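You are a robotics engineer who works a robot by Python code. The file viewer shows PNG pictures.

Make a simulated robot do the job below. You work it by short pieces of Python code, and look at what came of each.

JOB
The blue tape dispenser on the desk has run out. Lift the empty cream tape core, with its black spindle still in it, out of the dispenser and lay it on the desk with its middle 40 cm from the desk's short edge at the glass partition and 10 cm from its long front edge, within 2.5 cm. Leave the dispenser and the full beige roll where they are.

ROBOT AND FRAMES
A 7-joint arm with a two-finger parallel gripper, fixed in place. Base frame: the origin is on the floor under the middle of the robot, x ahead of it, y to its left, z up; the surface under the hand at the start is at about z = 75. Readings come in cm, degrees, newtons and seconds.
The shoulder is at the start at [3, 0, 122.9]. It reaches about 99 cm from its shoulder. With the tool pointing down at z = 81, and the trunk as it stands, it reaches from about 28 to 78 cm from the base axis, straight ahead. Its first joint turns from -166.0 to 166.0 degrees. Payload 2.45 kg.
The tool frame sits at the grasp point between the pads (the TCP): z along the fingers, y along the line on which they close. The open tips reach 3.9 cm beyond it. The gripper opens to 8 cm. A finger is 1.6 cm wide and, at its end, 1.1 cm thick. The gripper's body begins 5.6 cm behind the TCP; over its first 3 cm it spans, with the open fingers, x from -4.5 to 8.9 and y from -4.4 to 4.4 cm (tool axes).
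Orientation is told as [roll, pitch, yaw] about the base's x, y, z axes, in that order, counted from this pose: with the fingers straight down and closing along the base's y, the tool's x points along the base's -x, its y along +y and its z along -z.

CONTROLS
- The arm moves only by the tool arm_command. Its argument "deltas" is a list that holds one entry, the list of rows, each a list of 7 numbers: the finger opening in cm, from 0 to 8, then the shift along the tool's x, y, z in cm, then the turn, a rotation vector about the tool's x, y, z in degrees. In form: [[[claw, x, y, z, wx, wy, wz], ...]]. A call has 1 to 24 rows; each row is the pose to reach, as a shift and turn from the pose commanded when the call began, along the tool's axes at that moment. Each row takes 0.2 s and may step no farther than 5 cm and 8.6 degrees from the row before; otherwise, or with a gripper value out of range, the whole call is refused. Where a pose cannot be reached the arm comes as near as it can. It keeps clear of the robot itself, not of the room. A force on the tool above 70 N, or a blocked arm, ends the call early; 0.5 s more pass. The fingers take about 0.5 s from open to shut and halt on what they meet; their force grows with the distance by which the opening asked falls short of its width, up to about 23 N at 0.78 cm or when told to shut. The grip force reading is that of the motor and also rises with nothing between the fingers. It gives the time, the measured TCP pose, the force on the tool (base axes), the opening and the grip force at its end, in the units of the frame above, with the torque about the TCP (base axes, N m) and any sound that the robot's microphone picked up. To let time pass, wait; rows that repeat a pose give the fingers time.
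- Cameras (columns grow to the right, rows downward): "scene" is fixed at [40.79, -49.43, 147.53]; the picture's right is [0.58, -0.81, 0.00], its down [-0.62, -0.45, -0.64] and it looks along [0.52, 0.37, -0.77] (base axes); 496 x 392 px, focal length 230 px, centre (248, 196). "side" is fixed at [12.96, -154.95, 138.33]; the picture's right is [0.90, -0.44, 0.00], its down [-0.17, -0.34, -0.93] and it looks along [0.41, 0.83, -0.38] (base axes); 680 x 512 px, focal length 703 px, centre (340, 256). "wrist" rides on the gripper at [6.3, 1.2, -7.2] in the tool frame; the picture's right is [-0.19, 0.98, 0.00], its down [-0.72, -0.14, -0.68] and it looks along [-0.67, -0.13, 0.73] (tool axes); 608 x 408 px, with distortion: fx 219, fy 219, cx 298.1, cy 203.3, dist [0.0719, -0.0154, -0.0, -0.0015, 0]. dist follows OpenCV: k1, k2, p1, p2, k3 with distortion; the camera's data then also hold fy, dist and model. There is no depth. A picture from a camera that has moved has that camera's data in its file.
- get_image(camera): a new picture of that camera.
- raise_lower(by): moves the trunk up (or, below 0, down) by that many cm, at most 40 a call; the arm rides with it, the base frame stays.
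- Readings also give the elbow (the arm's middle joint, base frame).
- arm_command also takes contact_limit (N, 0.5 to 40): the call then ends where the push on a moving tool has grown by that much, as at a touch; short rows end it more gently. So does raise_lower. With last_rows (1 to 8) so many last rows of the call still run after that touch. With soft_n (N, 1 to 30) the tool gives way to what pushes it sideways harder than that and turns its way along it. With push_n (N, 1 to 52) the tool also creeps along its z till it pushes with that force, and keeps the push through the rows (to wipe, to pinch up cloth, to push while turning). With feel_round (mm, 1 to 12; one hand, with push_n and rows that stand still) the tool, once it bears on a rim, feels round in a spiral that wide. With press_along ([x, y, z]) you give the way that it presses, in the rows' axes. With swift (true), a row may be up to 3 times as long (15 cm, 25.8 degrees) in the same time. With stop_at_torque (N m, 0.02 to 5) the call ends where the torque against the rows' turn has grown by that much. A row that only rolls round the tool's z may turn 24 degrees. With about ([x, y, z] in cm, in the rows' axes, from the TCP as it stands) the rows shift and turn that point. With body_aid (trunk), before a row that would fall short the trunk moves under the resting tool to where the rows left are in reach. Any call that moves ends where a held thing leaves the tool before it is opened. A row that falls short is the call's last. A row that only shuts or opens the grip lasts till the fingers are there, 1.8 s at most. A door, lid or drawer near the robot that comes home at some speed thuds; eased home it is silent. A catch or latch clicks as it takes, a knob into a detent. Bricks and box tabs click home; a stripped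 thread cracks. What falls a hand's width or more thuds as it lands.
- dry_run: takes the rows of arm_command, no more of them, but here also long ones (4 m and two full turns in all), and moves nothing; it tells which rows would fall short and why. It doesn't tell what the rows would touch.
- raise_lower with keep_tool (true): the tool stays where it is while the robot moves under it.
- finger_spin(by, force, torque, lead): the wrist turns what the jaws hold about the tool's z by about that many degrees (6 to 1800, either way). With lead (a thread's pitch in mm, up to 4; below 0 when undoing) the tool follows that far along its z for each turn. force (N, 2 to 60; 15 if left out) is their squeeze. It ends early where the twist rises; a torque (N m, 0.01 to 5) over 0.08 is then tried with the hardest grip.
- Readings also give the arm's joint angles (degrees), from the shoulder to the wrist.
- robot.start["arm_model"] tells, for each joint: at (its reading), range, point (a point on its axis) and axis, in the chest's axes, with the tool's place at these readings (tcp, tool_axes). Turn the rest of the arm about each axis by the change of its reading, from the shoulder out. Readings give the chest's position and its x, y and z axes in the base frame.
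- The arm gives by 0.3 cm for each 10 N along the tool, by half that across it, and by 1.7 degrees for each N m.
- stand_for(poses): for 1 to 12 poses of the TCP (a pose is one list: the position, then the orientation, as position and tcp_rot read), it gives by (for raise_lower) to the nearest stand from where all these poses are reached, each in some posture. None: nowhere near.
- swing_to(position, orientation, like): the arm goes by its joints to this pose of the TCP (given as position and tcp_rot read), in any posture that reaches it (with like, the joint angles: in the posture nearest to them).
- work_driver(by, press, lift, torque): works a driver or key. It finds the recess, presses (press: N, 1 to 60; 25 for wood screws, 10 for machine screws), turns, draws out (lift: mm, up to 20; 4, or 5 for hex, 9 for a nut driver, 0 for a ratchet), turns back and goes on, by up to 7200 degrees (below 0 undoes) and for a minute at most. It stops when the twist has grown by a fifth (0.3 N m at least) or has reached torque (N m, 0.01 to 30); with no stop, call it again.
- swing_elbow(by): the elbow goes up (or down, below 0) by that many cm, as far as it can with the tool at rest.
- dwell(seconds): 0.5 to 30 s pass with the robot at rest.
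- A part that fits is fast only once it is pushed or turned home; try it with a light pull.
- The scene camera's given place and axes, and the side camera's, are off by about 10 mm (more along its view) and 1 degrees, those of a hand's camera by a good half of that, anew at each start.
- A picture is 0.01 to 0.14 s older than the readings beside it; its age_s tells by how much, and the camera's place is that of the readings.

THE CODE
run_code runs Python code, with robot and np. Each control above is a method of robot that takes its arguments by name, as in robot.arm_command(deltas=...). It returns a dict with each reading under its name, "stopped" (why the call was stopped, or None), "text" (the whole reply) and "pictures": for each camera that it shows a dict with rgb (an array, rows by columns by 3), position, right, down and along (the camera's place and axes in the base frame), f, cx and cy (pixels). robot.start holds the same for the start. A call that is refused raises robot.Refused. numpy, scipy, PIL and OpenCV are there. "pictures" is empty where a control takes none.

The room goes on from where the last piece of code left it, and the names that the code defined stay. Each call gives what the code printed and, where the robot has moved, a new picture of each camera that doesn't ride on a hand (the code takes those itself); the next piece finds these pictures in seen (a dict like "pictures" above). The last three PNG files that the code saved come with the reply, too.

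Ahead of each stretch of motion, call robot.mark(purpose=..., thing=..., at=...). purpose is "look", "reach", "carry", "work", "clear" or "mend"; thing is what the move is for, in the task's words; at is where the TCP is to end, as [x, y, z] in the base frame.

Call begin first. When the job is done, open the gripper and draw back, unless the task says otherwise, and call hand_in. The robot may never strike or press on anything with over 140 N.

Request:
begin()

```text
The code runs in /workdir/runs/start0.
t: 0.0
position: [55.48, 20.43, 101.15]
tcp_rot: [-0.1, 0.0, 0.0]
contact_force: [0.2, 1.2, -0.4]
ft_torque: [-0.02, 0.04, 0.06]
opening: 8.01
grasp_force: 0.1
joint angles: [-19.3, 43.9, 2.6, 99.9, -3.1, 36.3, 23.7]
elbow: [32.27, 10.59, 149.51]
trunk travel left (down, up): [-25.8, 28.2]
chest position: [-0.05, -0.0, 122.82]
chest axes: [[1.0, 0.0, -0.0003], [0.0, 1.0, -0.0001], [0.0003, 0.0001, 1.0]]
at 0 s; pictures: scene, side
```

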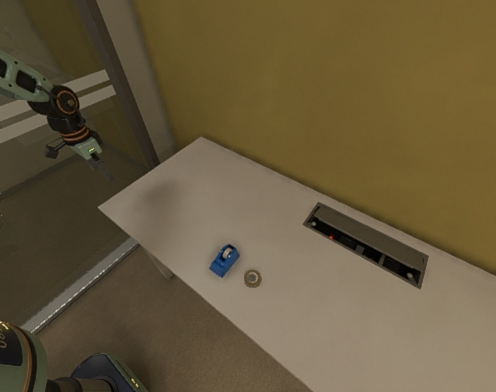

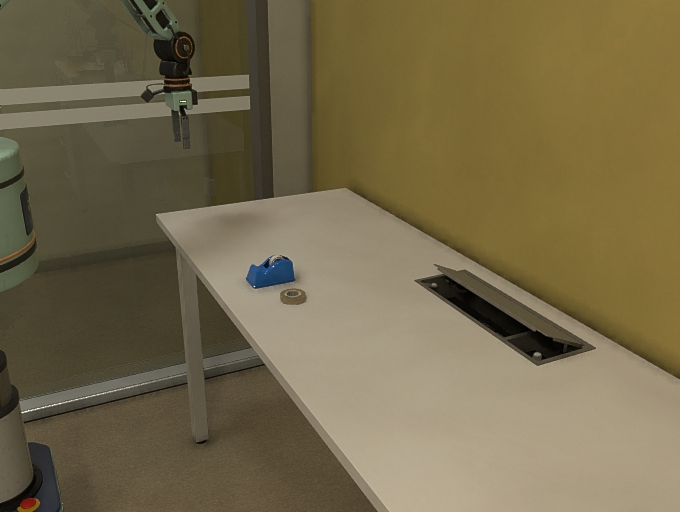

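```python
import cv2
from PIL import Image
print(robot.start.keys())
print(robot.start['arm_model'])
P=robot.start['pictures']
for k,v in P.items(): print(k,{a:b for a,b in v.items() if a!='rgb'})
w=robot.get_image(camera='wrist')
print(w['text'])
W0=w['pictures']['wrist']
print({a:b for a,b in W0.items() if a!='rgb'})
def crop(p,box,s,name):
    im=Image.fromarray(np.asarray(p['rgb']).astype(np.uint8)).crop(box)
    im=im.resize((im.width*s,im.height*s),Image.BICUBIC); im.save(name)
crop(P['scene'],(195,230,275,300),12,'a.png')
crop(P['side'],(235,240,320,315),12,'b.png')
crop(W0,(0,0,608,408),2,'c.png')
```

```text
dict_keys(['stopped', 'text', 't', 'position', 'tcp_rot', 'contact_force', 'ft_torque', 'opening', 'grasp_force', 'joint angles', 'elbow', 'trunk travel left (down, up)', 'chest position', 'chest axes', 'pictures', 'arm_model'])
{'at': [-19.31, 43.94, 2.63, 99.88, -3.09, 36.25, 23.71], 'range': [[-164.0, 164.0], [-84.0, 118.0], [-147.0, 147.0], [2.0, 147.0], [-164.0, 164.0], [-115.0, 115.0], [-172.0, 172.0]], 'point': [[2.96, -0.01, -17.28], [2.96, -0.01, 0.03], [10.92, 2.78, 8.79], [32.13, 10.4, 26.51], [41.63, 14.34, 19.18], [55.42, 20.39, -1.34], [55.42, 20.39, -8.34]], 'axis': [[0.0003, 0.0001, -1.0], [-0.3307, 0.9437, 0.0], [0.6546, 0.2294, 0.7203], [-0.3615, 0.9318, 0.0318], [0.5418, 0.2377, -0.8062], [-0.402, 0.9157, -0.0002], [0.0004, 0.0, -1.0]], 'slides': [False, False, False, False, False, False, False], 'tcp': [55.43, 20.39, -21.71], 'tool_axes': [[-1.0, 0.0001, -0.0004], [0.0001, 1.0, 0.0], [0.0004, 0.0, -1.0]]}
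scene {'position': array([ 40.79, -49.43, 147.53]), 'right': array([ 0.5816, -0.8135,  0.    ]), 'down': array([-0.624 , -0.4461, -0.6416]), 'along': array([ 0.522 ,  0.3732, -0.767 ]), 'f': 229.6, 'cx': 248.0, 'cy': 196.0, 'age_s': 0.133}
wrist {'position': array([ 49.19,  21.79, 108.35]), 'right': array([ 1.937e-01,  9.811e-01, -9.000e-04]), 'down': array([ 0.7183, -0.1412,  0.6813]), 'along': array([ 0.6683, -0.1326, -0.732 ]), 'f': 219.0, 'cx': 298.1, 'cy': 203.3, 'fy': 219.0, 'dist': array([ 0.0719, -0.0154, -0.    , -0.0015,  0.    ]), 'model': 'radial', 'age_s': 0.112}
side {'position': array([  12.96, -154.95,  138.33]), 'right': array([ 0.8956, -0.4449,  0.    ]), 'down': array([-0.1687, -0.3396, -0.9253]), 'along': array([ 0.4117,  0.8287, -0.3792]), 'f': 703.4, 'cx': 340.0, 'cy': 256.0, 'age_s': 0.115}
taken
{'position': array([ 49.19,  21.79, 108.35]), 'right': array([ 1.937e-01,  9.811e-01, -9.000e-04]), 'down': array([ 0.7183, -0.1412,  0.6813]), 'along': array([ 0.6683, -0.1326, -0.732 ]), 'f': 219.0, 'cx': 298.1, 'cy': 203.3, 'fy': 219.0, 'dist': array([ 0.0719, -0.0154, -0.    , -0.0015,  0.    ]), 'model': 'radial', 'age_s': 0.112}
at 0 s; pictures: a.png, b.png, c.png
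```

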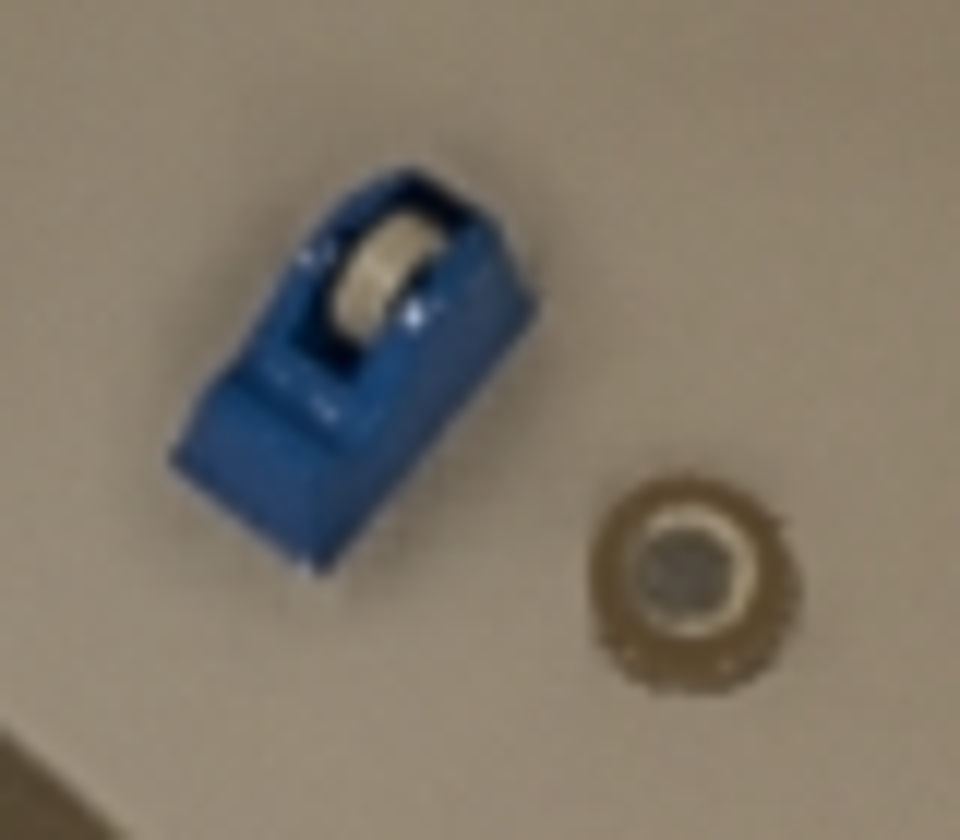

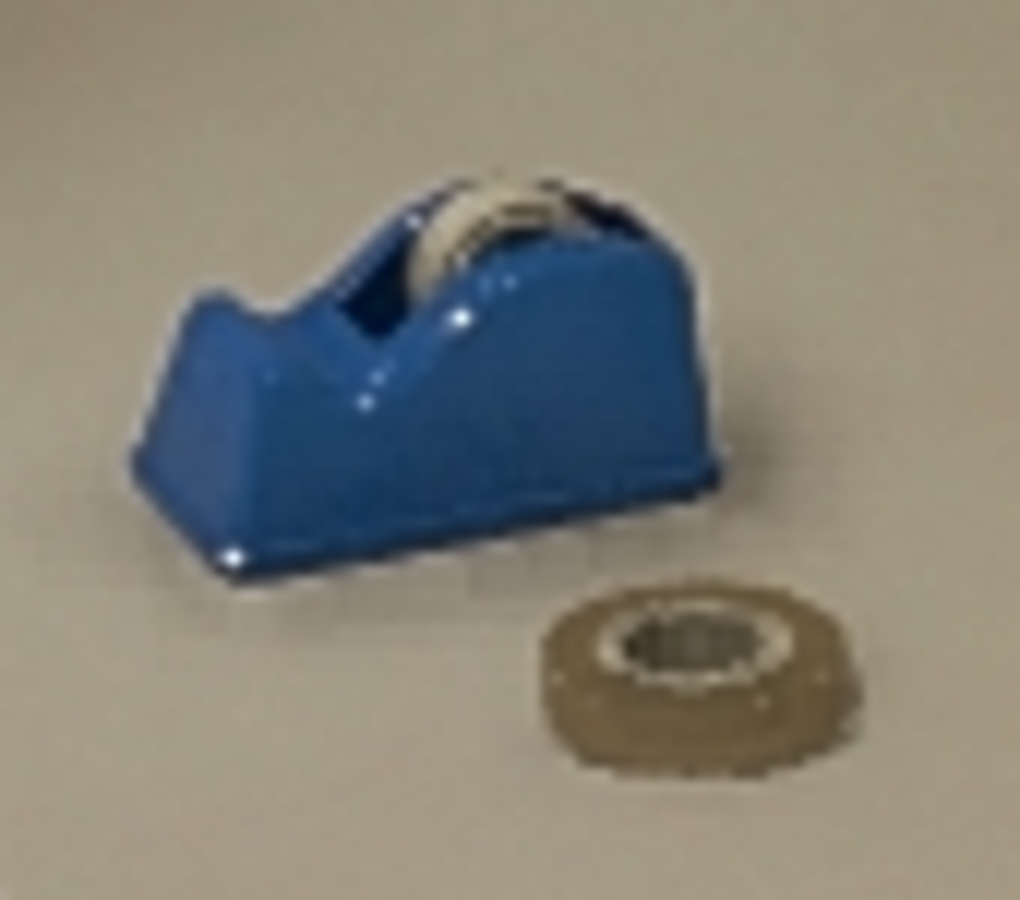

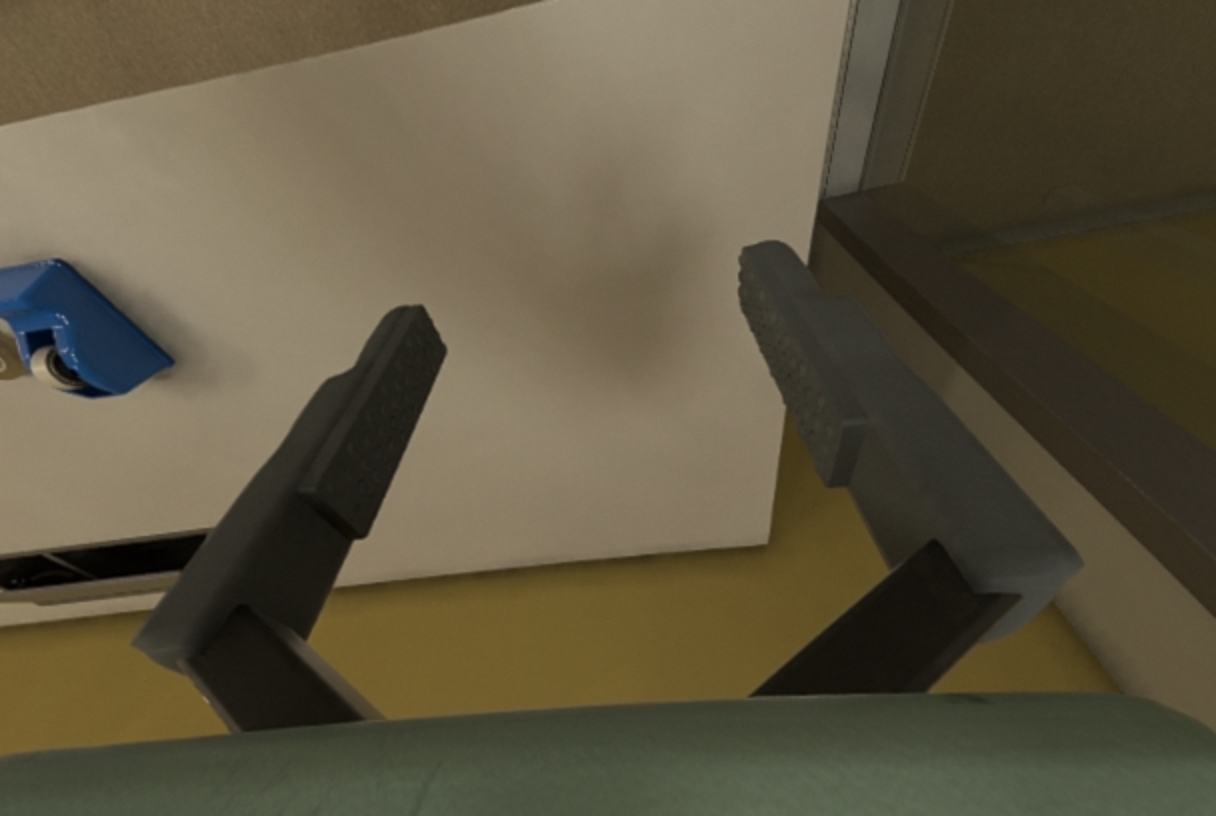

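```python
def ray(p,uv):
    uv=np.array(uv,float)
    if 'dist' in p:
        K=np.array([[p['f'],0,p['cx']],[0,p['fy'],p['cy']],[0,0,1]])
        n=cv2.undistortPointsIter(uv.reshape(1,1,2),K,np.array(p['dist'],float),None,None,(3,100,1e-9)).ravel()
    else: n=(uv-[p['cx'],p['cy']])/p['f']
    d=n[0]*p['right']+n[1]*p['down']+p['along']; return d/np.linalg.norm(d)
def onz(p,uv,z):
    d=ray(p,uv); return p['position']+d*(z-p['position'][2])/d[2]
def proj(p,X):
    X=np.atleast_2d(np.array(X,float))-p['position']
    c=np.stack([X@p['right'],X@p['down'],X@p['along']],1)
    K=np.array([[p['f'],0,p['cx']],[0,p.get('fy',p['f']),p['cy']],[0,0,1]])
    return cv2.projectPoints(c,np.zeros(3),np.zeros(3),K,np.array(p.get('dist',np.zeros(5)),float))[0].reshape(-1,2)
def tri(obs):
    A=np.zeros((3,3));b=np.zeros(3)
    for p,uv in obs:
        d=ray(p,uv);M=np.eye(3)-np.outer(d,d);A+=M;b+=M@p['position']
    X=np.linalg.solve(A,b)
    return X,[round(float(np.linalg.norm(np.cross(X-p['position'],ray(p,uv)))),2) for p,uv in obs]
np.set_printoptions(precision=2,suppress=True)
S,D=P['scene'],P['side']
print('front corner',onz(S,(97.5,207),75),onz(D,(156,214),75),tri([(S,(97.5,207)),(D,(156,214))]))
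print('back corner',onz(S,(202,137),75),onz(D,(345,188),75),onz(W0,(384,272),75),tri([(S,(202,137)),(D,(345,188)),(W0,(384,272))]))
print('front edge',onz(S,(311,391),75),onz(D,(388,511),75),onz(W0,(0,63),75),onz(W0,(272,0),75))
print('short edge',onz(W0,(425,0),75),onz(W0,(408,110),75))
sc=lambda x,y:(195+x/12,230+y/12)
sd=lambda x,y:(235+x/12,240+y/12)
print('core top',tri([(S,sc(385,265)),(D,sd(495,195)),(W0,(20,186))]))
for a,b in [((170,460),(130,470)),((322,578),(232,585)),((540,305),(722,485))]:
    print(onz(S,sc(*a),75),onz(D,sd(*b),75),tri([(S,sc(*a)),(D,sd(*b))]))
print(onz(W0,(30,129),75),onz(W0,(87,181),75))
print('roll',tri([(S,sc(688,570)),(D,sd(695,642))]))
crop(W0,(0,115,100,215),10,'c.png')
crop(S,(80,120,260,300),6,'a.png')
crop(D,(140,170,360,320),5,'b.png')
```

```text
front corner [50.87 31.04 75.  ] [49.61 33.77 75.  ] (array([49.86, 30.26, 76.  ]), [0.92, 0.92])
back corner [108.95  28.96  75.  ] [107.9   32.66  75.  ] [110.86  34.77  75.  ] (array([109.87,  33.26,  74.29]), [2.67, 1.51, 1.76])
front edge [ 49.17 -62.08  75.  ] [ 49.44 -95.11  75.  ] [ 49.24 -15.81  75.  ] [49.44 18.84 75.  ]
short edge [52.81 35.08 75.  ] [64.46 35.15 75.  ]
core top (array([ 63.17, -24.38,  80.72]), [0.77, 0.7, 0.47])
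[ 57.78 -21.72  75.  ] [ 57.21 -19.37  75.  ] (array([ 56.92, -22.09,  76.28]), [0.57, 0.57])
[ 57.7  -27.14  75.  ] [ 57.17 -24.91  75.  ] (array([ 56.88, -27.4 ,  76.22]), [0.54, 0.54])
[ 67.24 -27.19  75.  ] [ 66.66 -24.81  75.  ] (array([ 66.14, -27.52,  76.4 ]), [0.58, 0.58])
[ 56.97 -20.67  75.  ] [ 66.83 -20.73  75.  ]
roll (array([ 62.28, -35.25,  77.35]), [0.48, 0.48])
at 0 s; pictures: c.png, a.png, b.png
```

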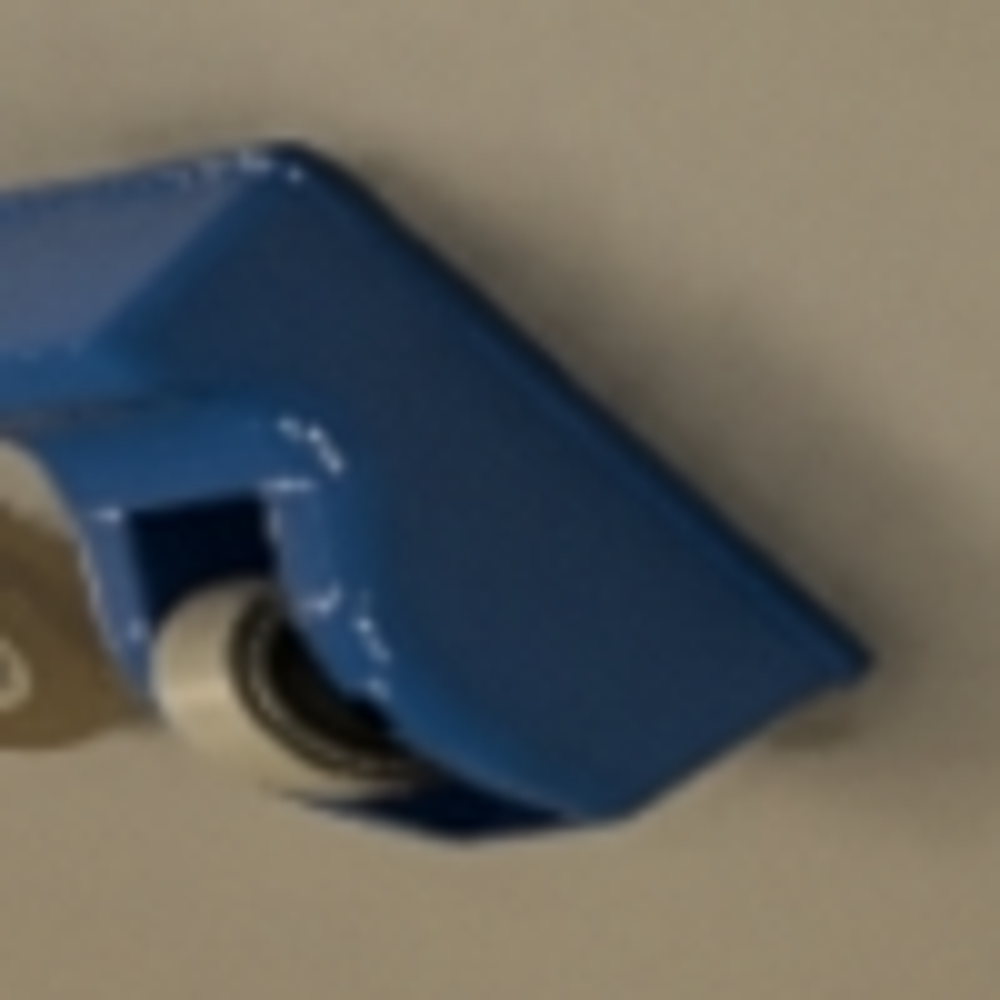

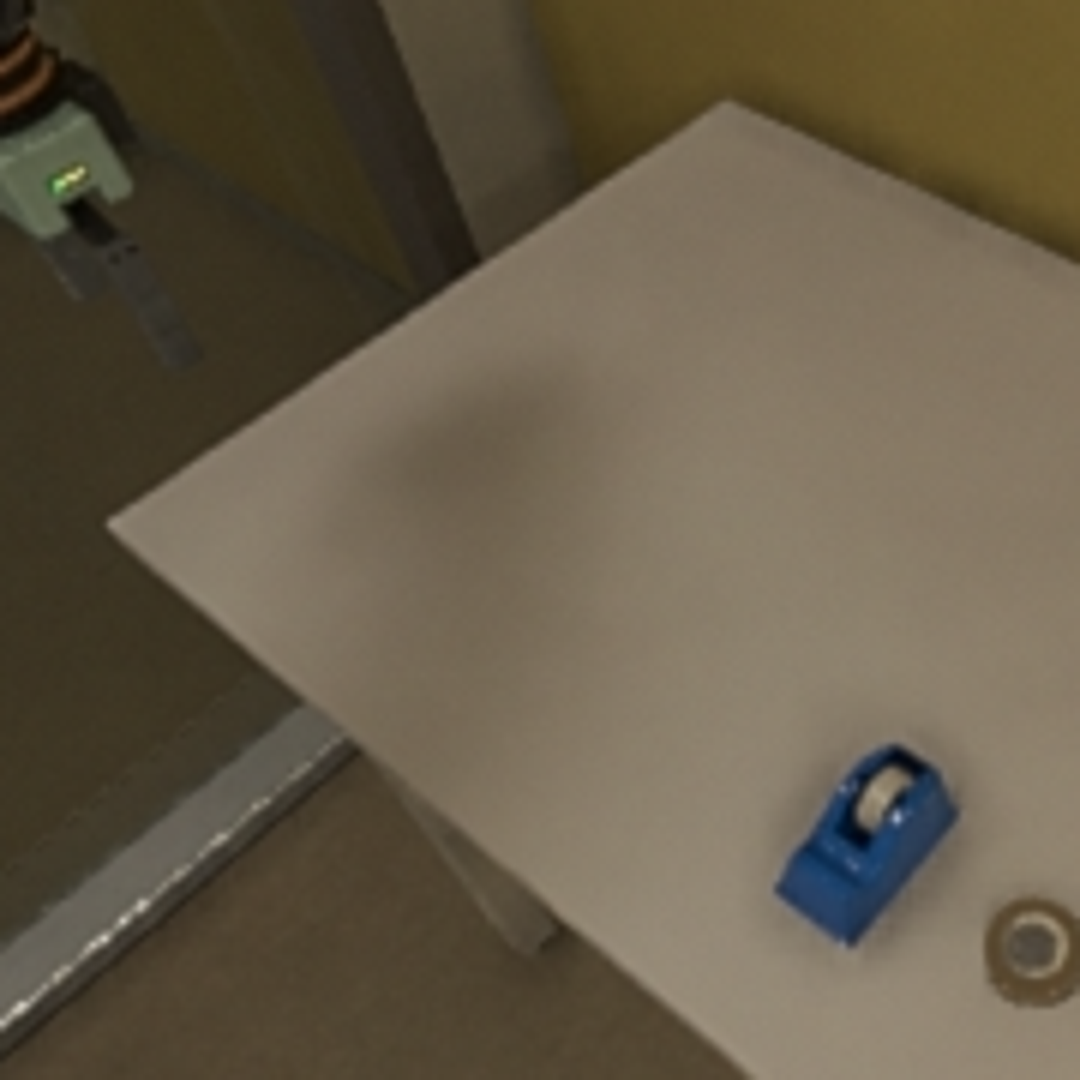

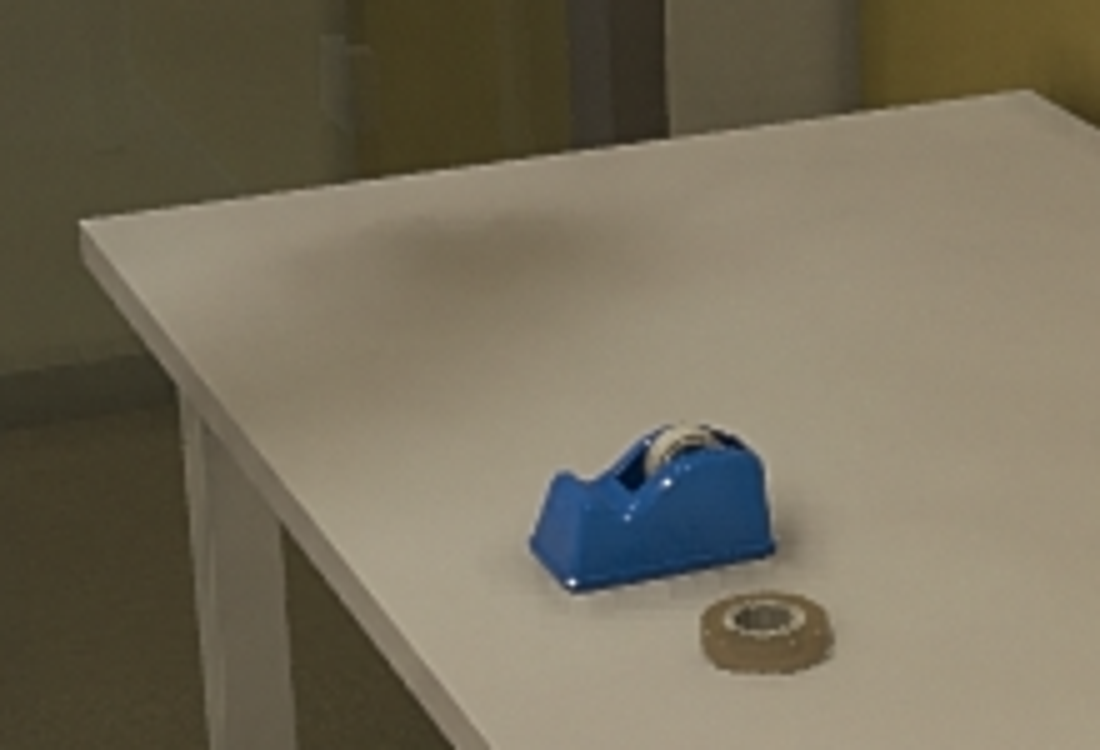

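```python
from scipy.spatial.transform import Rotation as Rot
R0=np.diag([-1.,1,-1])
def Rof(rpy): return Rot.from_euler('xyz',rpy,degrees=True).as_matrix()@R0
def overlay(p,pts,box,s,name):
    im=np.array(Image.fromarray(np.asarray(p['rgb']).astype(np.uint8)).crop(box).resize(((box[2]-box[0])*s,(box[3]-box[1])*s),Image.BICUBIC))
    im=(255*(im/255.)**0.7).astype(np.uint8)
    if len(pts):
      for u,v in proj(p,pts):
        cv2.circle(im,(int((u-box[0])*s),int((v-box[1])*s)),3,(255,0,0),-1)
    Image.fromarray(im).save(name)
p0=np.array(robot.start['position']);Rs=Rof(robot.start['tcp_rot'])
tips=[p0+Rs@np.array([a,b,3.9]) for a in(-.8,.8) for b in(-4,4,-5.1,5.1)]
overlay(W0,tips,(130,100,470,290),4,'a.png')
overlay(D,tips,(140,70,220,160),10,'b.png')
overlay(S,tips,(60,125,130,195),12,'c.png')
print(robot.stand_for(poses=[[63.2,-23.6,84.5,0,0,0],[59.4,-5,82,0,0,0],[61.5,-14,93,0,0,0]])['text'])
d=Rs.T@(np.array([61.5,-14,93])-p0); d2=Rs.T@(np.array([63.2,-23.6,84.5])-p0)
print(robot.dry_run(deltas=[[[4,*d,0,0,0],[4,*d2,0,0,0]]])['text'])
```

```text
by: -10.0
every row is in reach
at 0 s; pictures: scene, side, a.png, b.png, c.png
```

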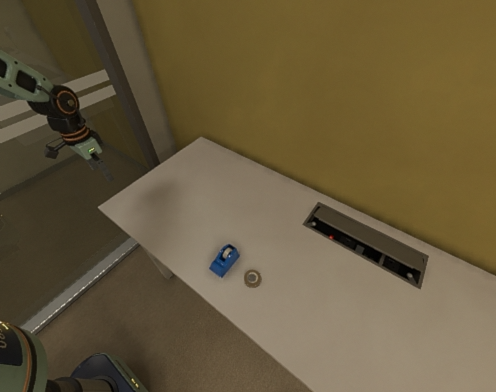

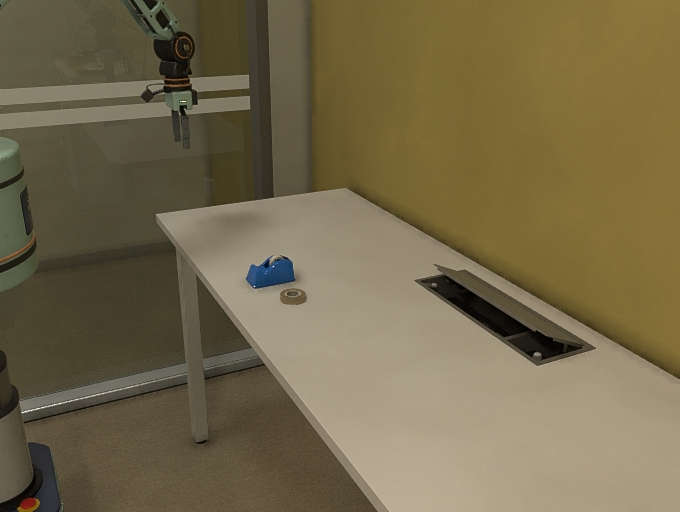

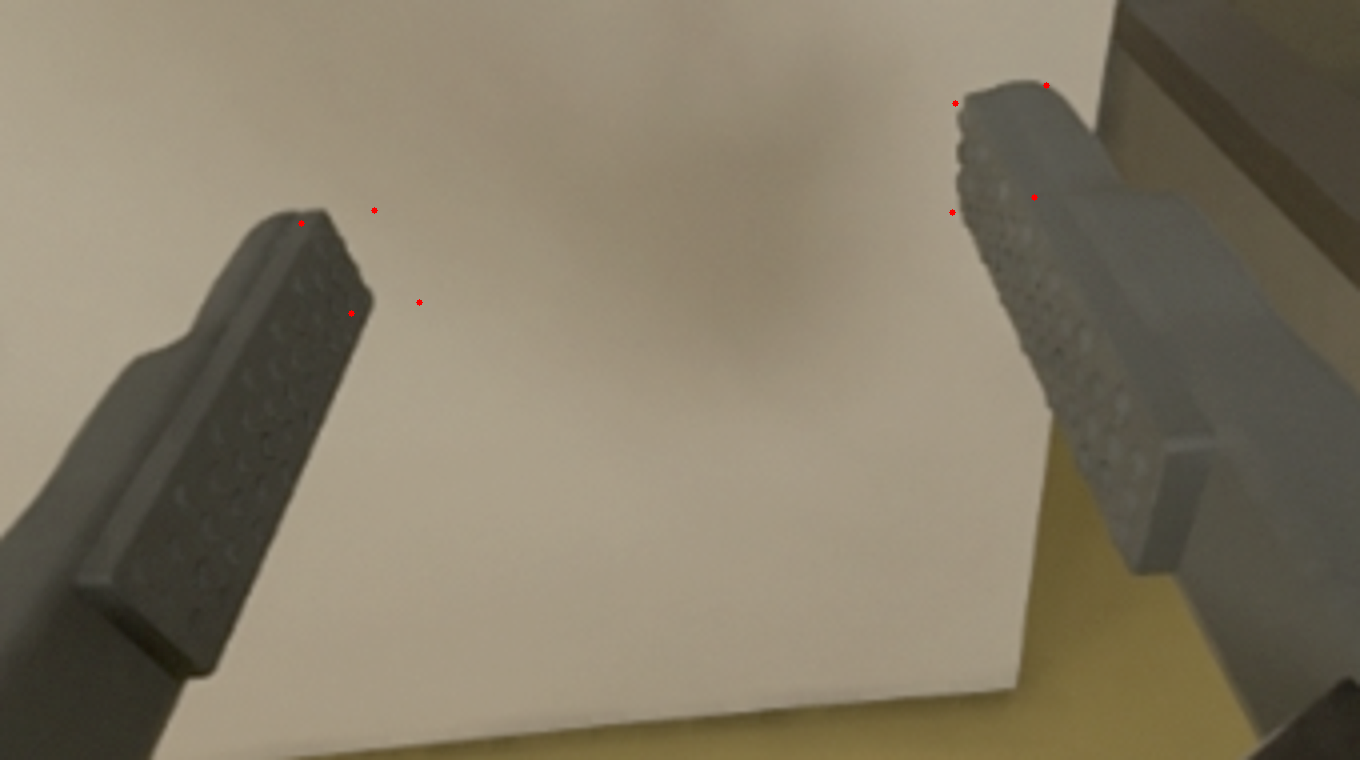

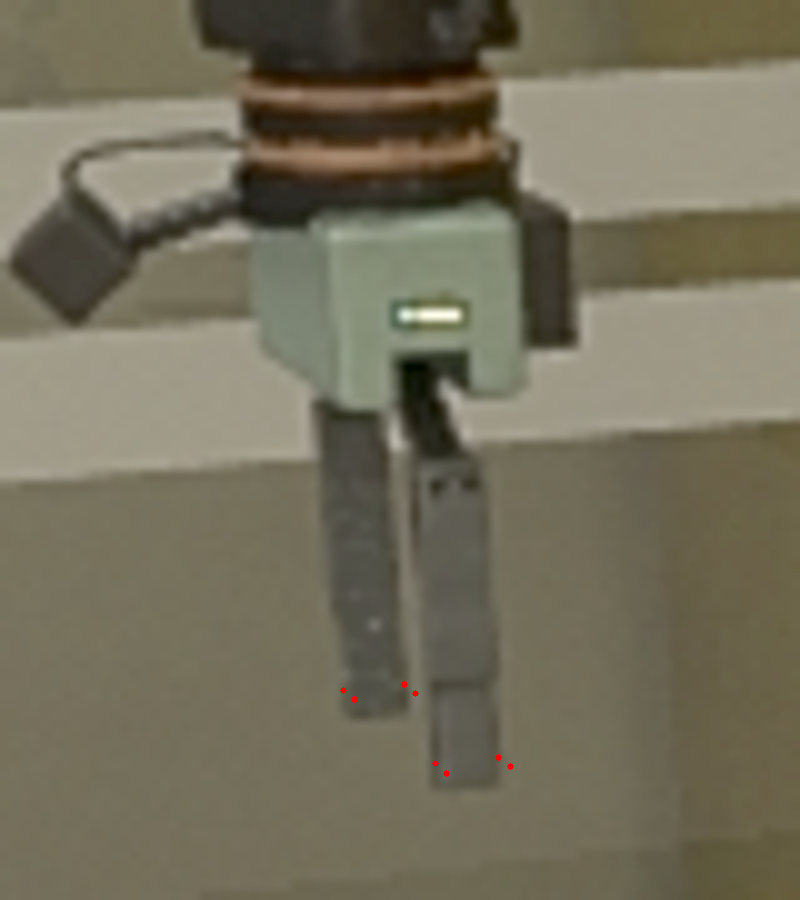

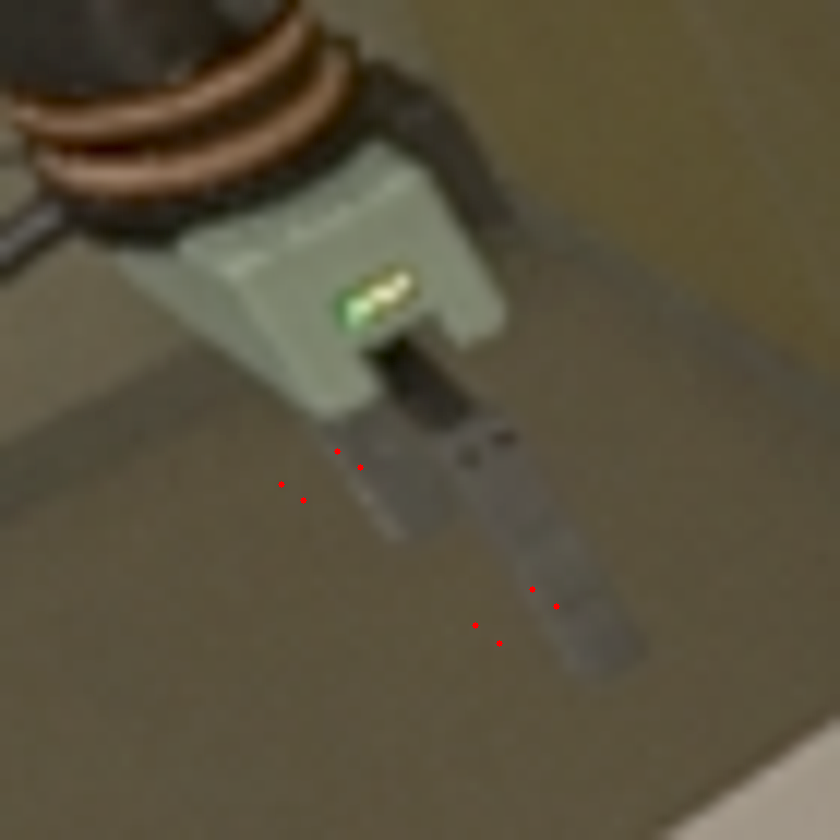

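```python
cmd={'p':p0.copy(),'R':Rs.copy(),'g':8.0}
def rows_for(path):
    out=[]
    for p,R,g in path:
        out.append([float(g),*map(float,cmd['R'].T@(np.array(p)-cmd['p'])),*map(float,Rot.from_matrix(cmd['R'].T@R).as_rotvec(degrees=True))])
    return out
def run(path,**kw):
    r=robot.arm_command(deltas=[rows_for(path)],**kw)
    if r['stopped'] is None:
        cmd['p'],cmd['R'],cmd['g']=np.array(path[-1][0],float),path[-1][1],path[-1][2]
    else:
        cmd['p'],cmd['R']=np.array(r['position']),Rof(r['tcp_rot']); cmd['g']=path[-1][2]
    print(r['text']); return r
def line(p,rpy,g,n,ease=True):
    R=Rof(rpy); rv=Rot.from_matrix(cmd['R'].T@R).as_rotvec(); out=[]
    for i in range(1,n+1):
        t=i/n; s=t*t*(3-2*t) if ease else t
        out.append((cmd['p']+(np.array(p)-cmd['p'])*s,cmd['R']@Rot.from_rotvec(rv*s).as_matrix(),cmd['g']+(g-cmd['g'])*min(1,t*1.5)))
    return out
shots=[(W0,robot.start)]
def wshot(r):
    w=robot.get_image(camera='wrist')['pictures']['wrist']; shots.append((w,r)); return w
robot.mark(purpose='reach',thing='empty cream tape core',at=[61.5,-14,92])
r1=run(line([61.5,-14,92],[0,0,0],3.8,14))
W1=wshot(r1)
overlay(W1,[],(0,0,608,408),2,'a.png')
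```

```text
t: 3.8
position: [61.75, -13.94, 92.05]
tcp_rot: [0.2, 0.1, 0.1]
contact_force: [0.6, -0.3, -0.2]
ft_torque: [-0.02, 0.01, -0.01]
opening: 3.91
grasp_force: 0.2
joint angles: [16.4, 57.6, 4.4, 89.1, -6.7, 33.9, -8.6]
elbow: [37.83, -9.77, 141.52]
joints allow a turn about the tool's z of: [230.0, -200.0]
trunk travel left (down, up): [-25.8, 28.2]
chest position: [-0.05, -0.01, 122.82]
chest axes: [[1.0, 0.0, -0.0003], [0.0, 1.0, 0.0], [0.0003, 0.0, 1.0]]
at 4 s; pictures: scene, side, a.png
```

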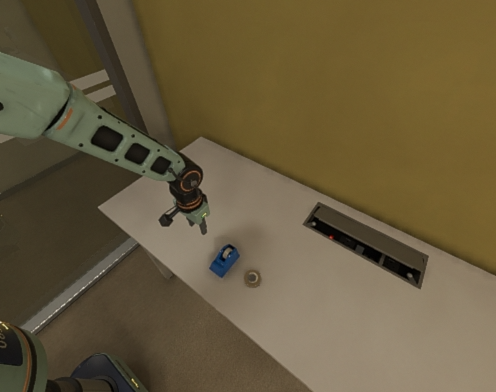

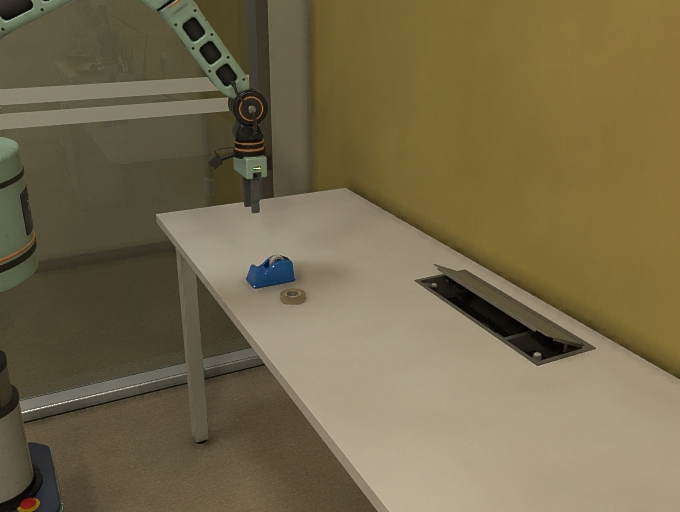

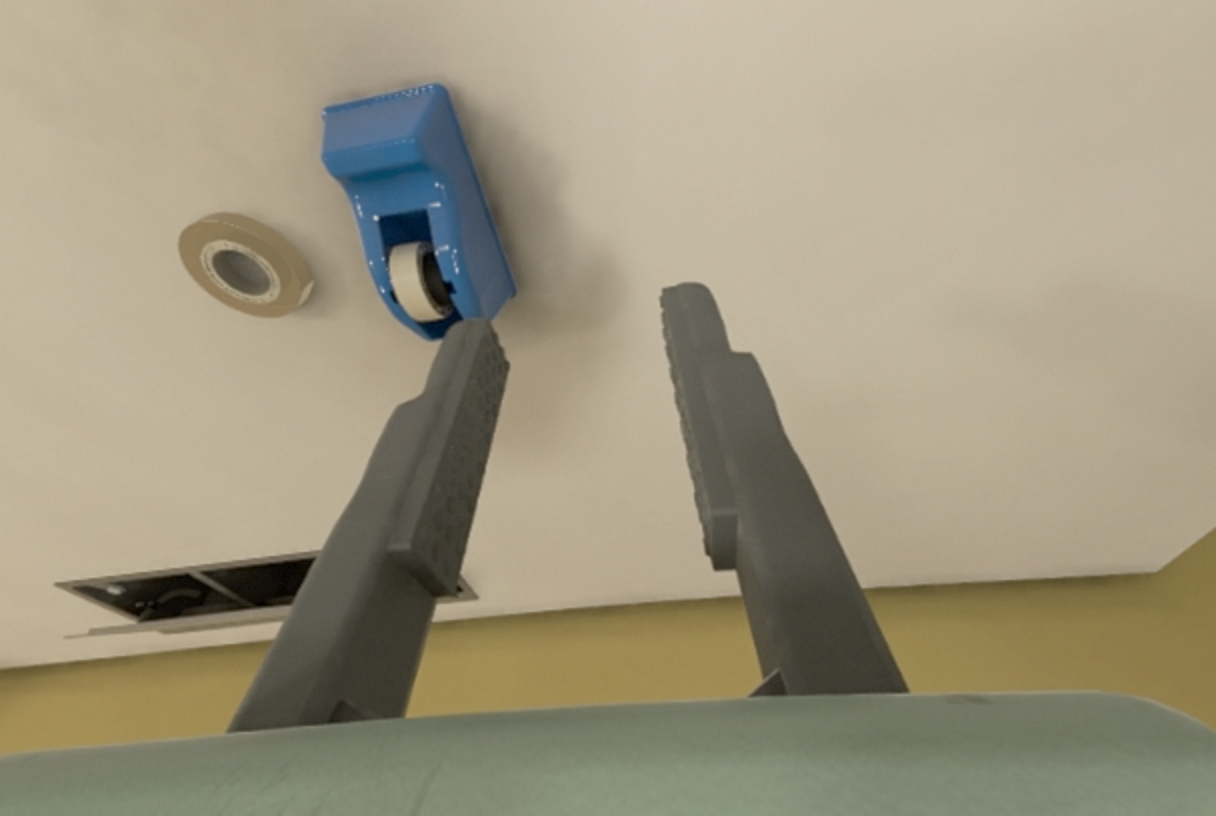

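```python
S1,D1=seen['scene'],seen['side']
def avg(cam,n=8):
    ps=[robot.get_image(camera=cam)['pictures'][cam] for i in range(n)]
    p=dict(ps[-1]); p['rgb']=np.mean([np.asarray(q['rgb'],float) for q in ps],0); return p
W1a=avg('wrist')
overlay(W1a,[],(150,30,270,180),8,'a.png')
overlay(W1a,[],(180,130,400,310),6,'b.png')
overlay(W1a,[],(180,95,250,175),14,'c.png')
```

```text
at 4 s; pictures: a.png, b.png, c.png
```

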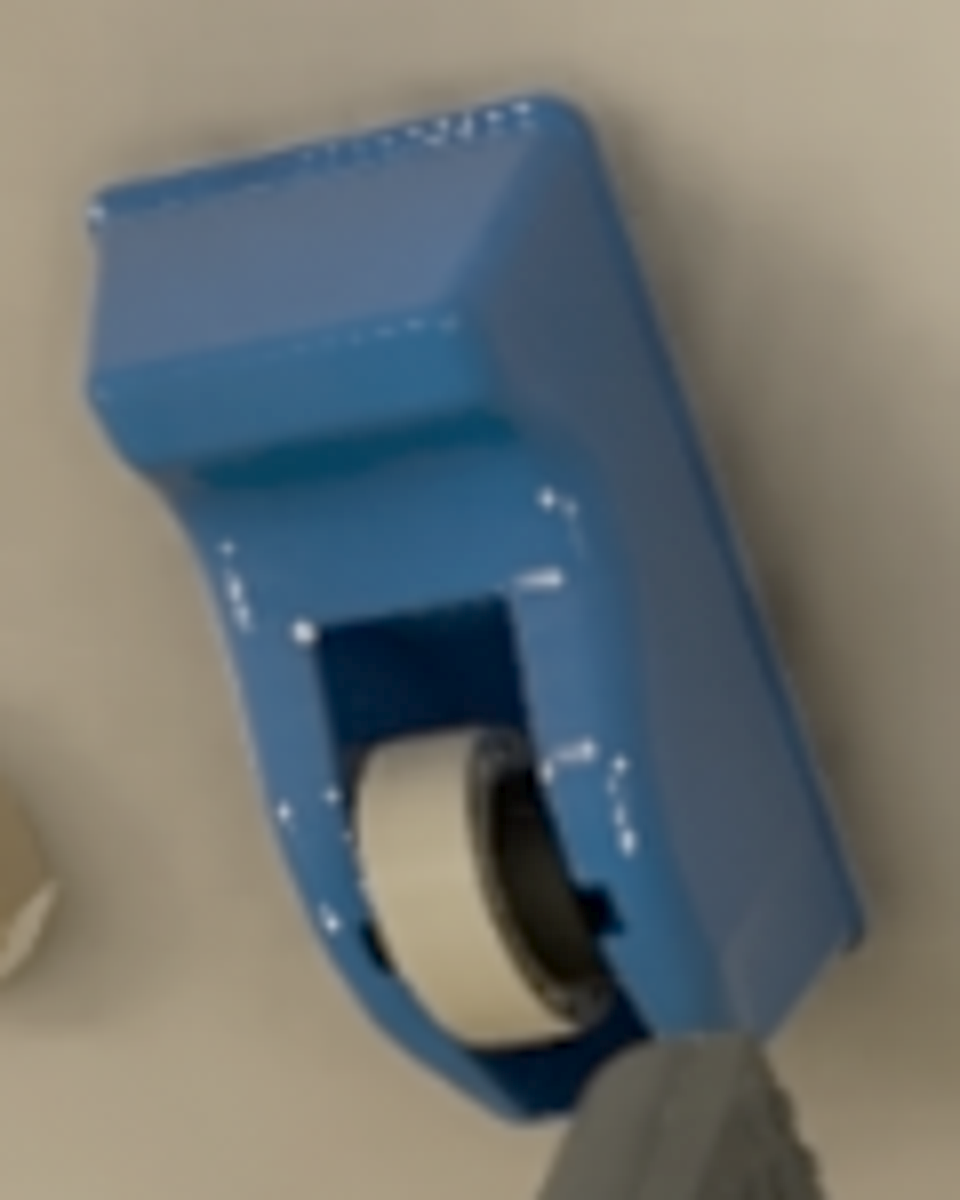

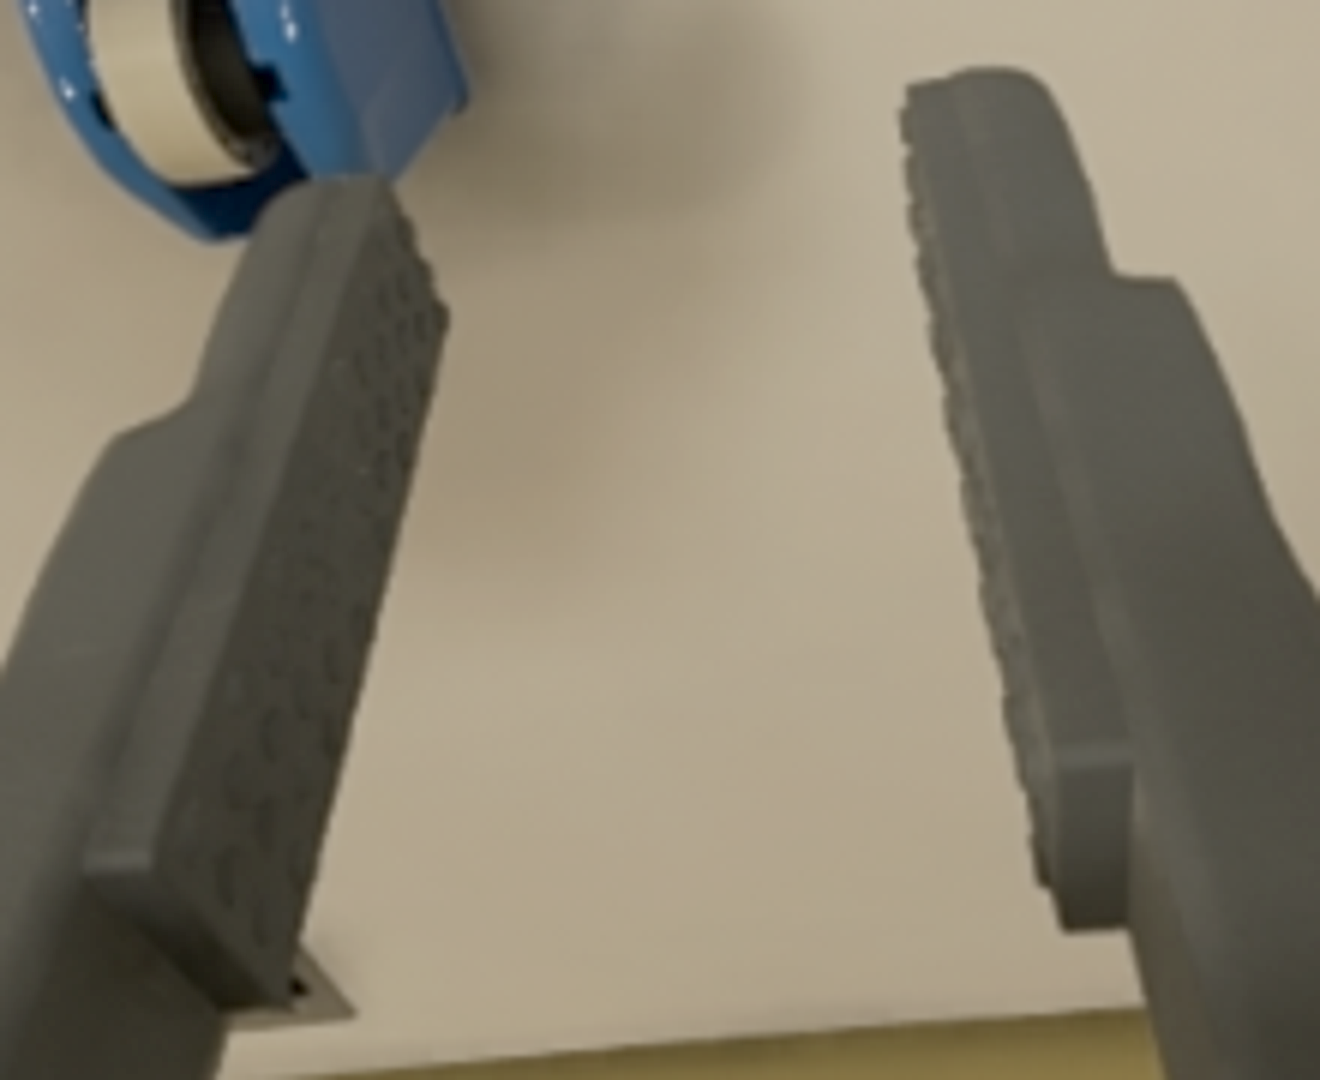

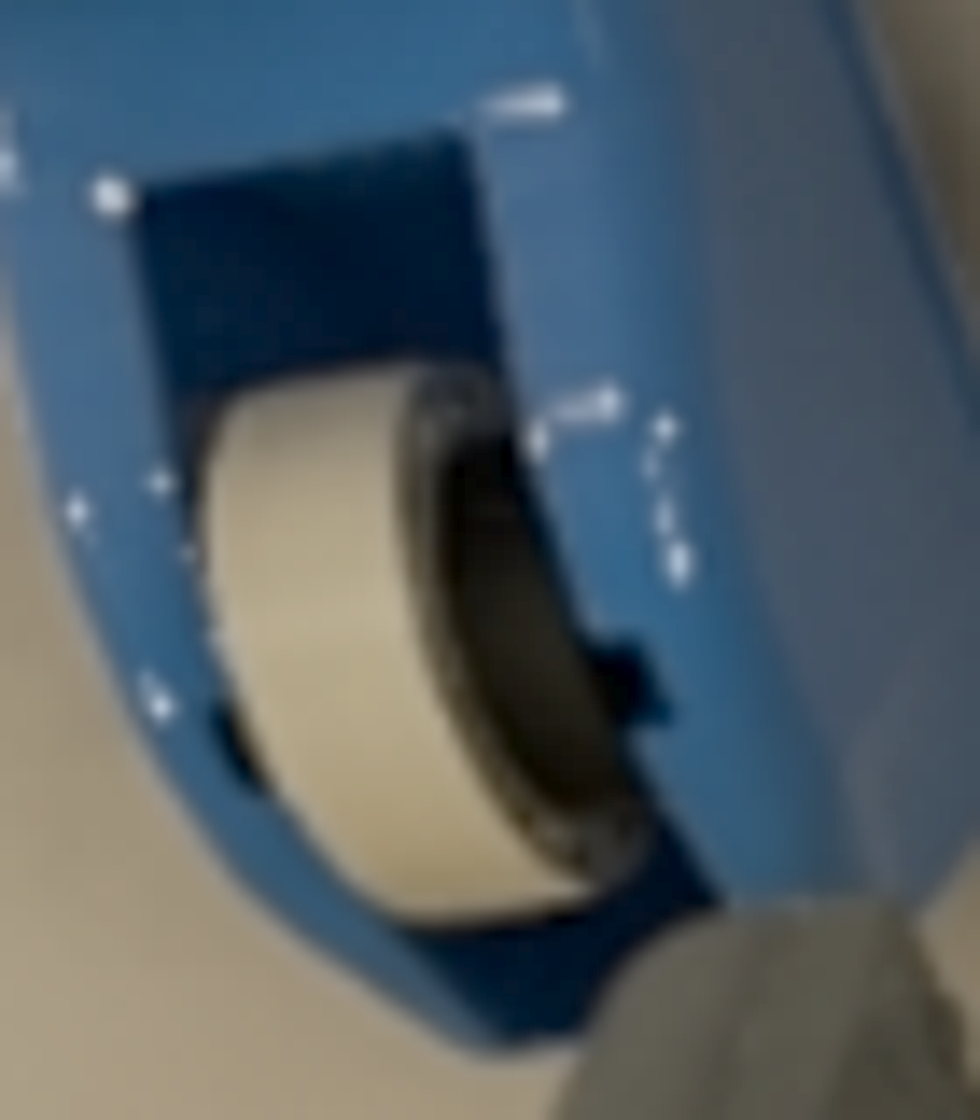

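```python
p1=np.array(r1['position']);R1=Rof(r1['tcp_rot'])
tips1=[p1+R1@np.array([a,b,3.9]) for a in(-.8,.8) for b in(-1.95,1.95,-3.05,3.05)]
S1=avg('scene');D1=avg('side')
overlay(D1,tips1,(220,140,320,310),7,'a.png')
overlay(S1,tips1,(175,190,250,290),12,'b.png')
im=Image.new('RGB',(1200,1200))
overlay(S1,[],(295,195,445,295),4,'t.png'); im.paste(Image.open('t.png'),(0,0))
overlay(D1,[],(405,255,605,375),5,'t.png'); im.paste(Image.open('t.png'),(0,400))
overlay(W1a,[],(15,270,255,310),5,'t.png'); im.paste(Image.open('t.png'),(0,1000))
import os; os.remove('t.png')
im.save('c.png')
```

```text
at 4 s; pictures: a.png, b.png, c.png
```

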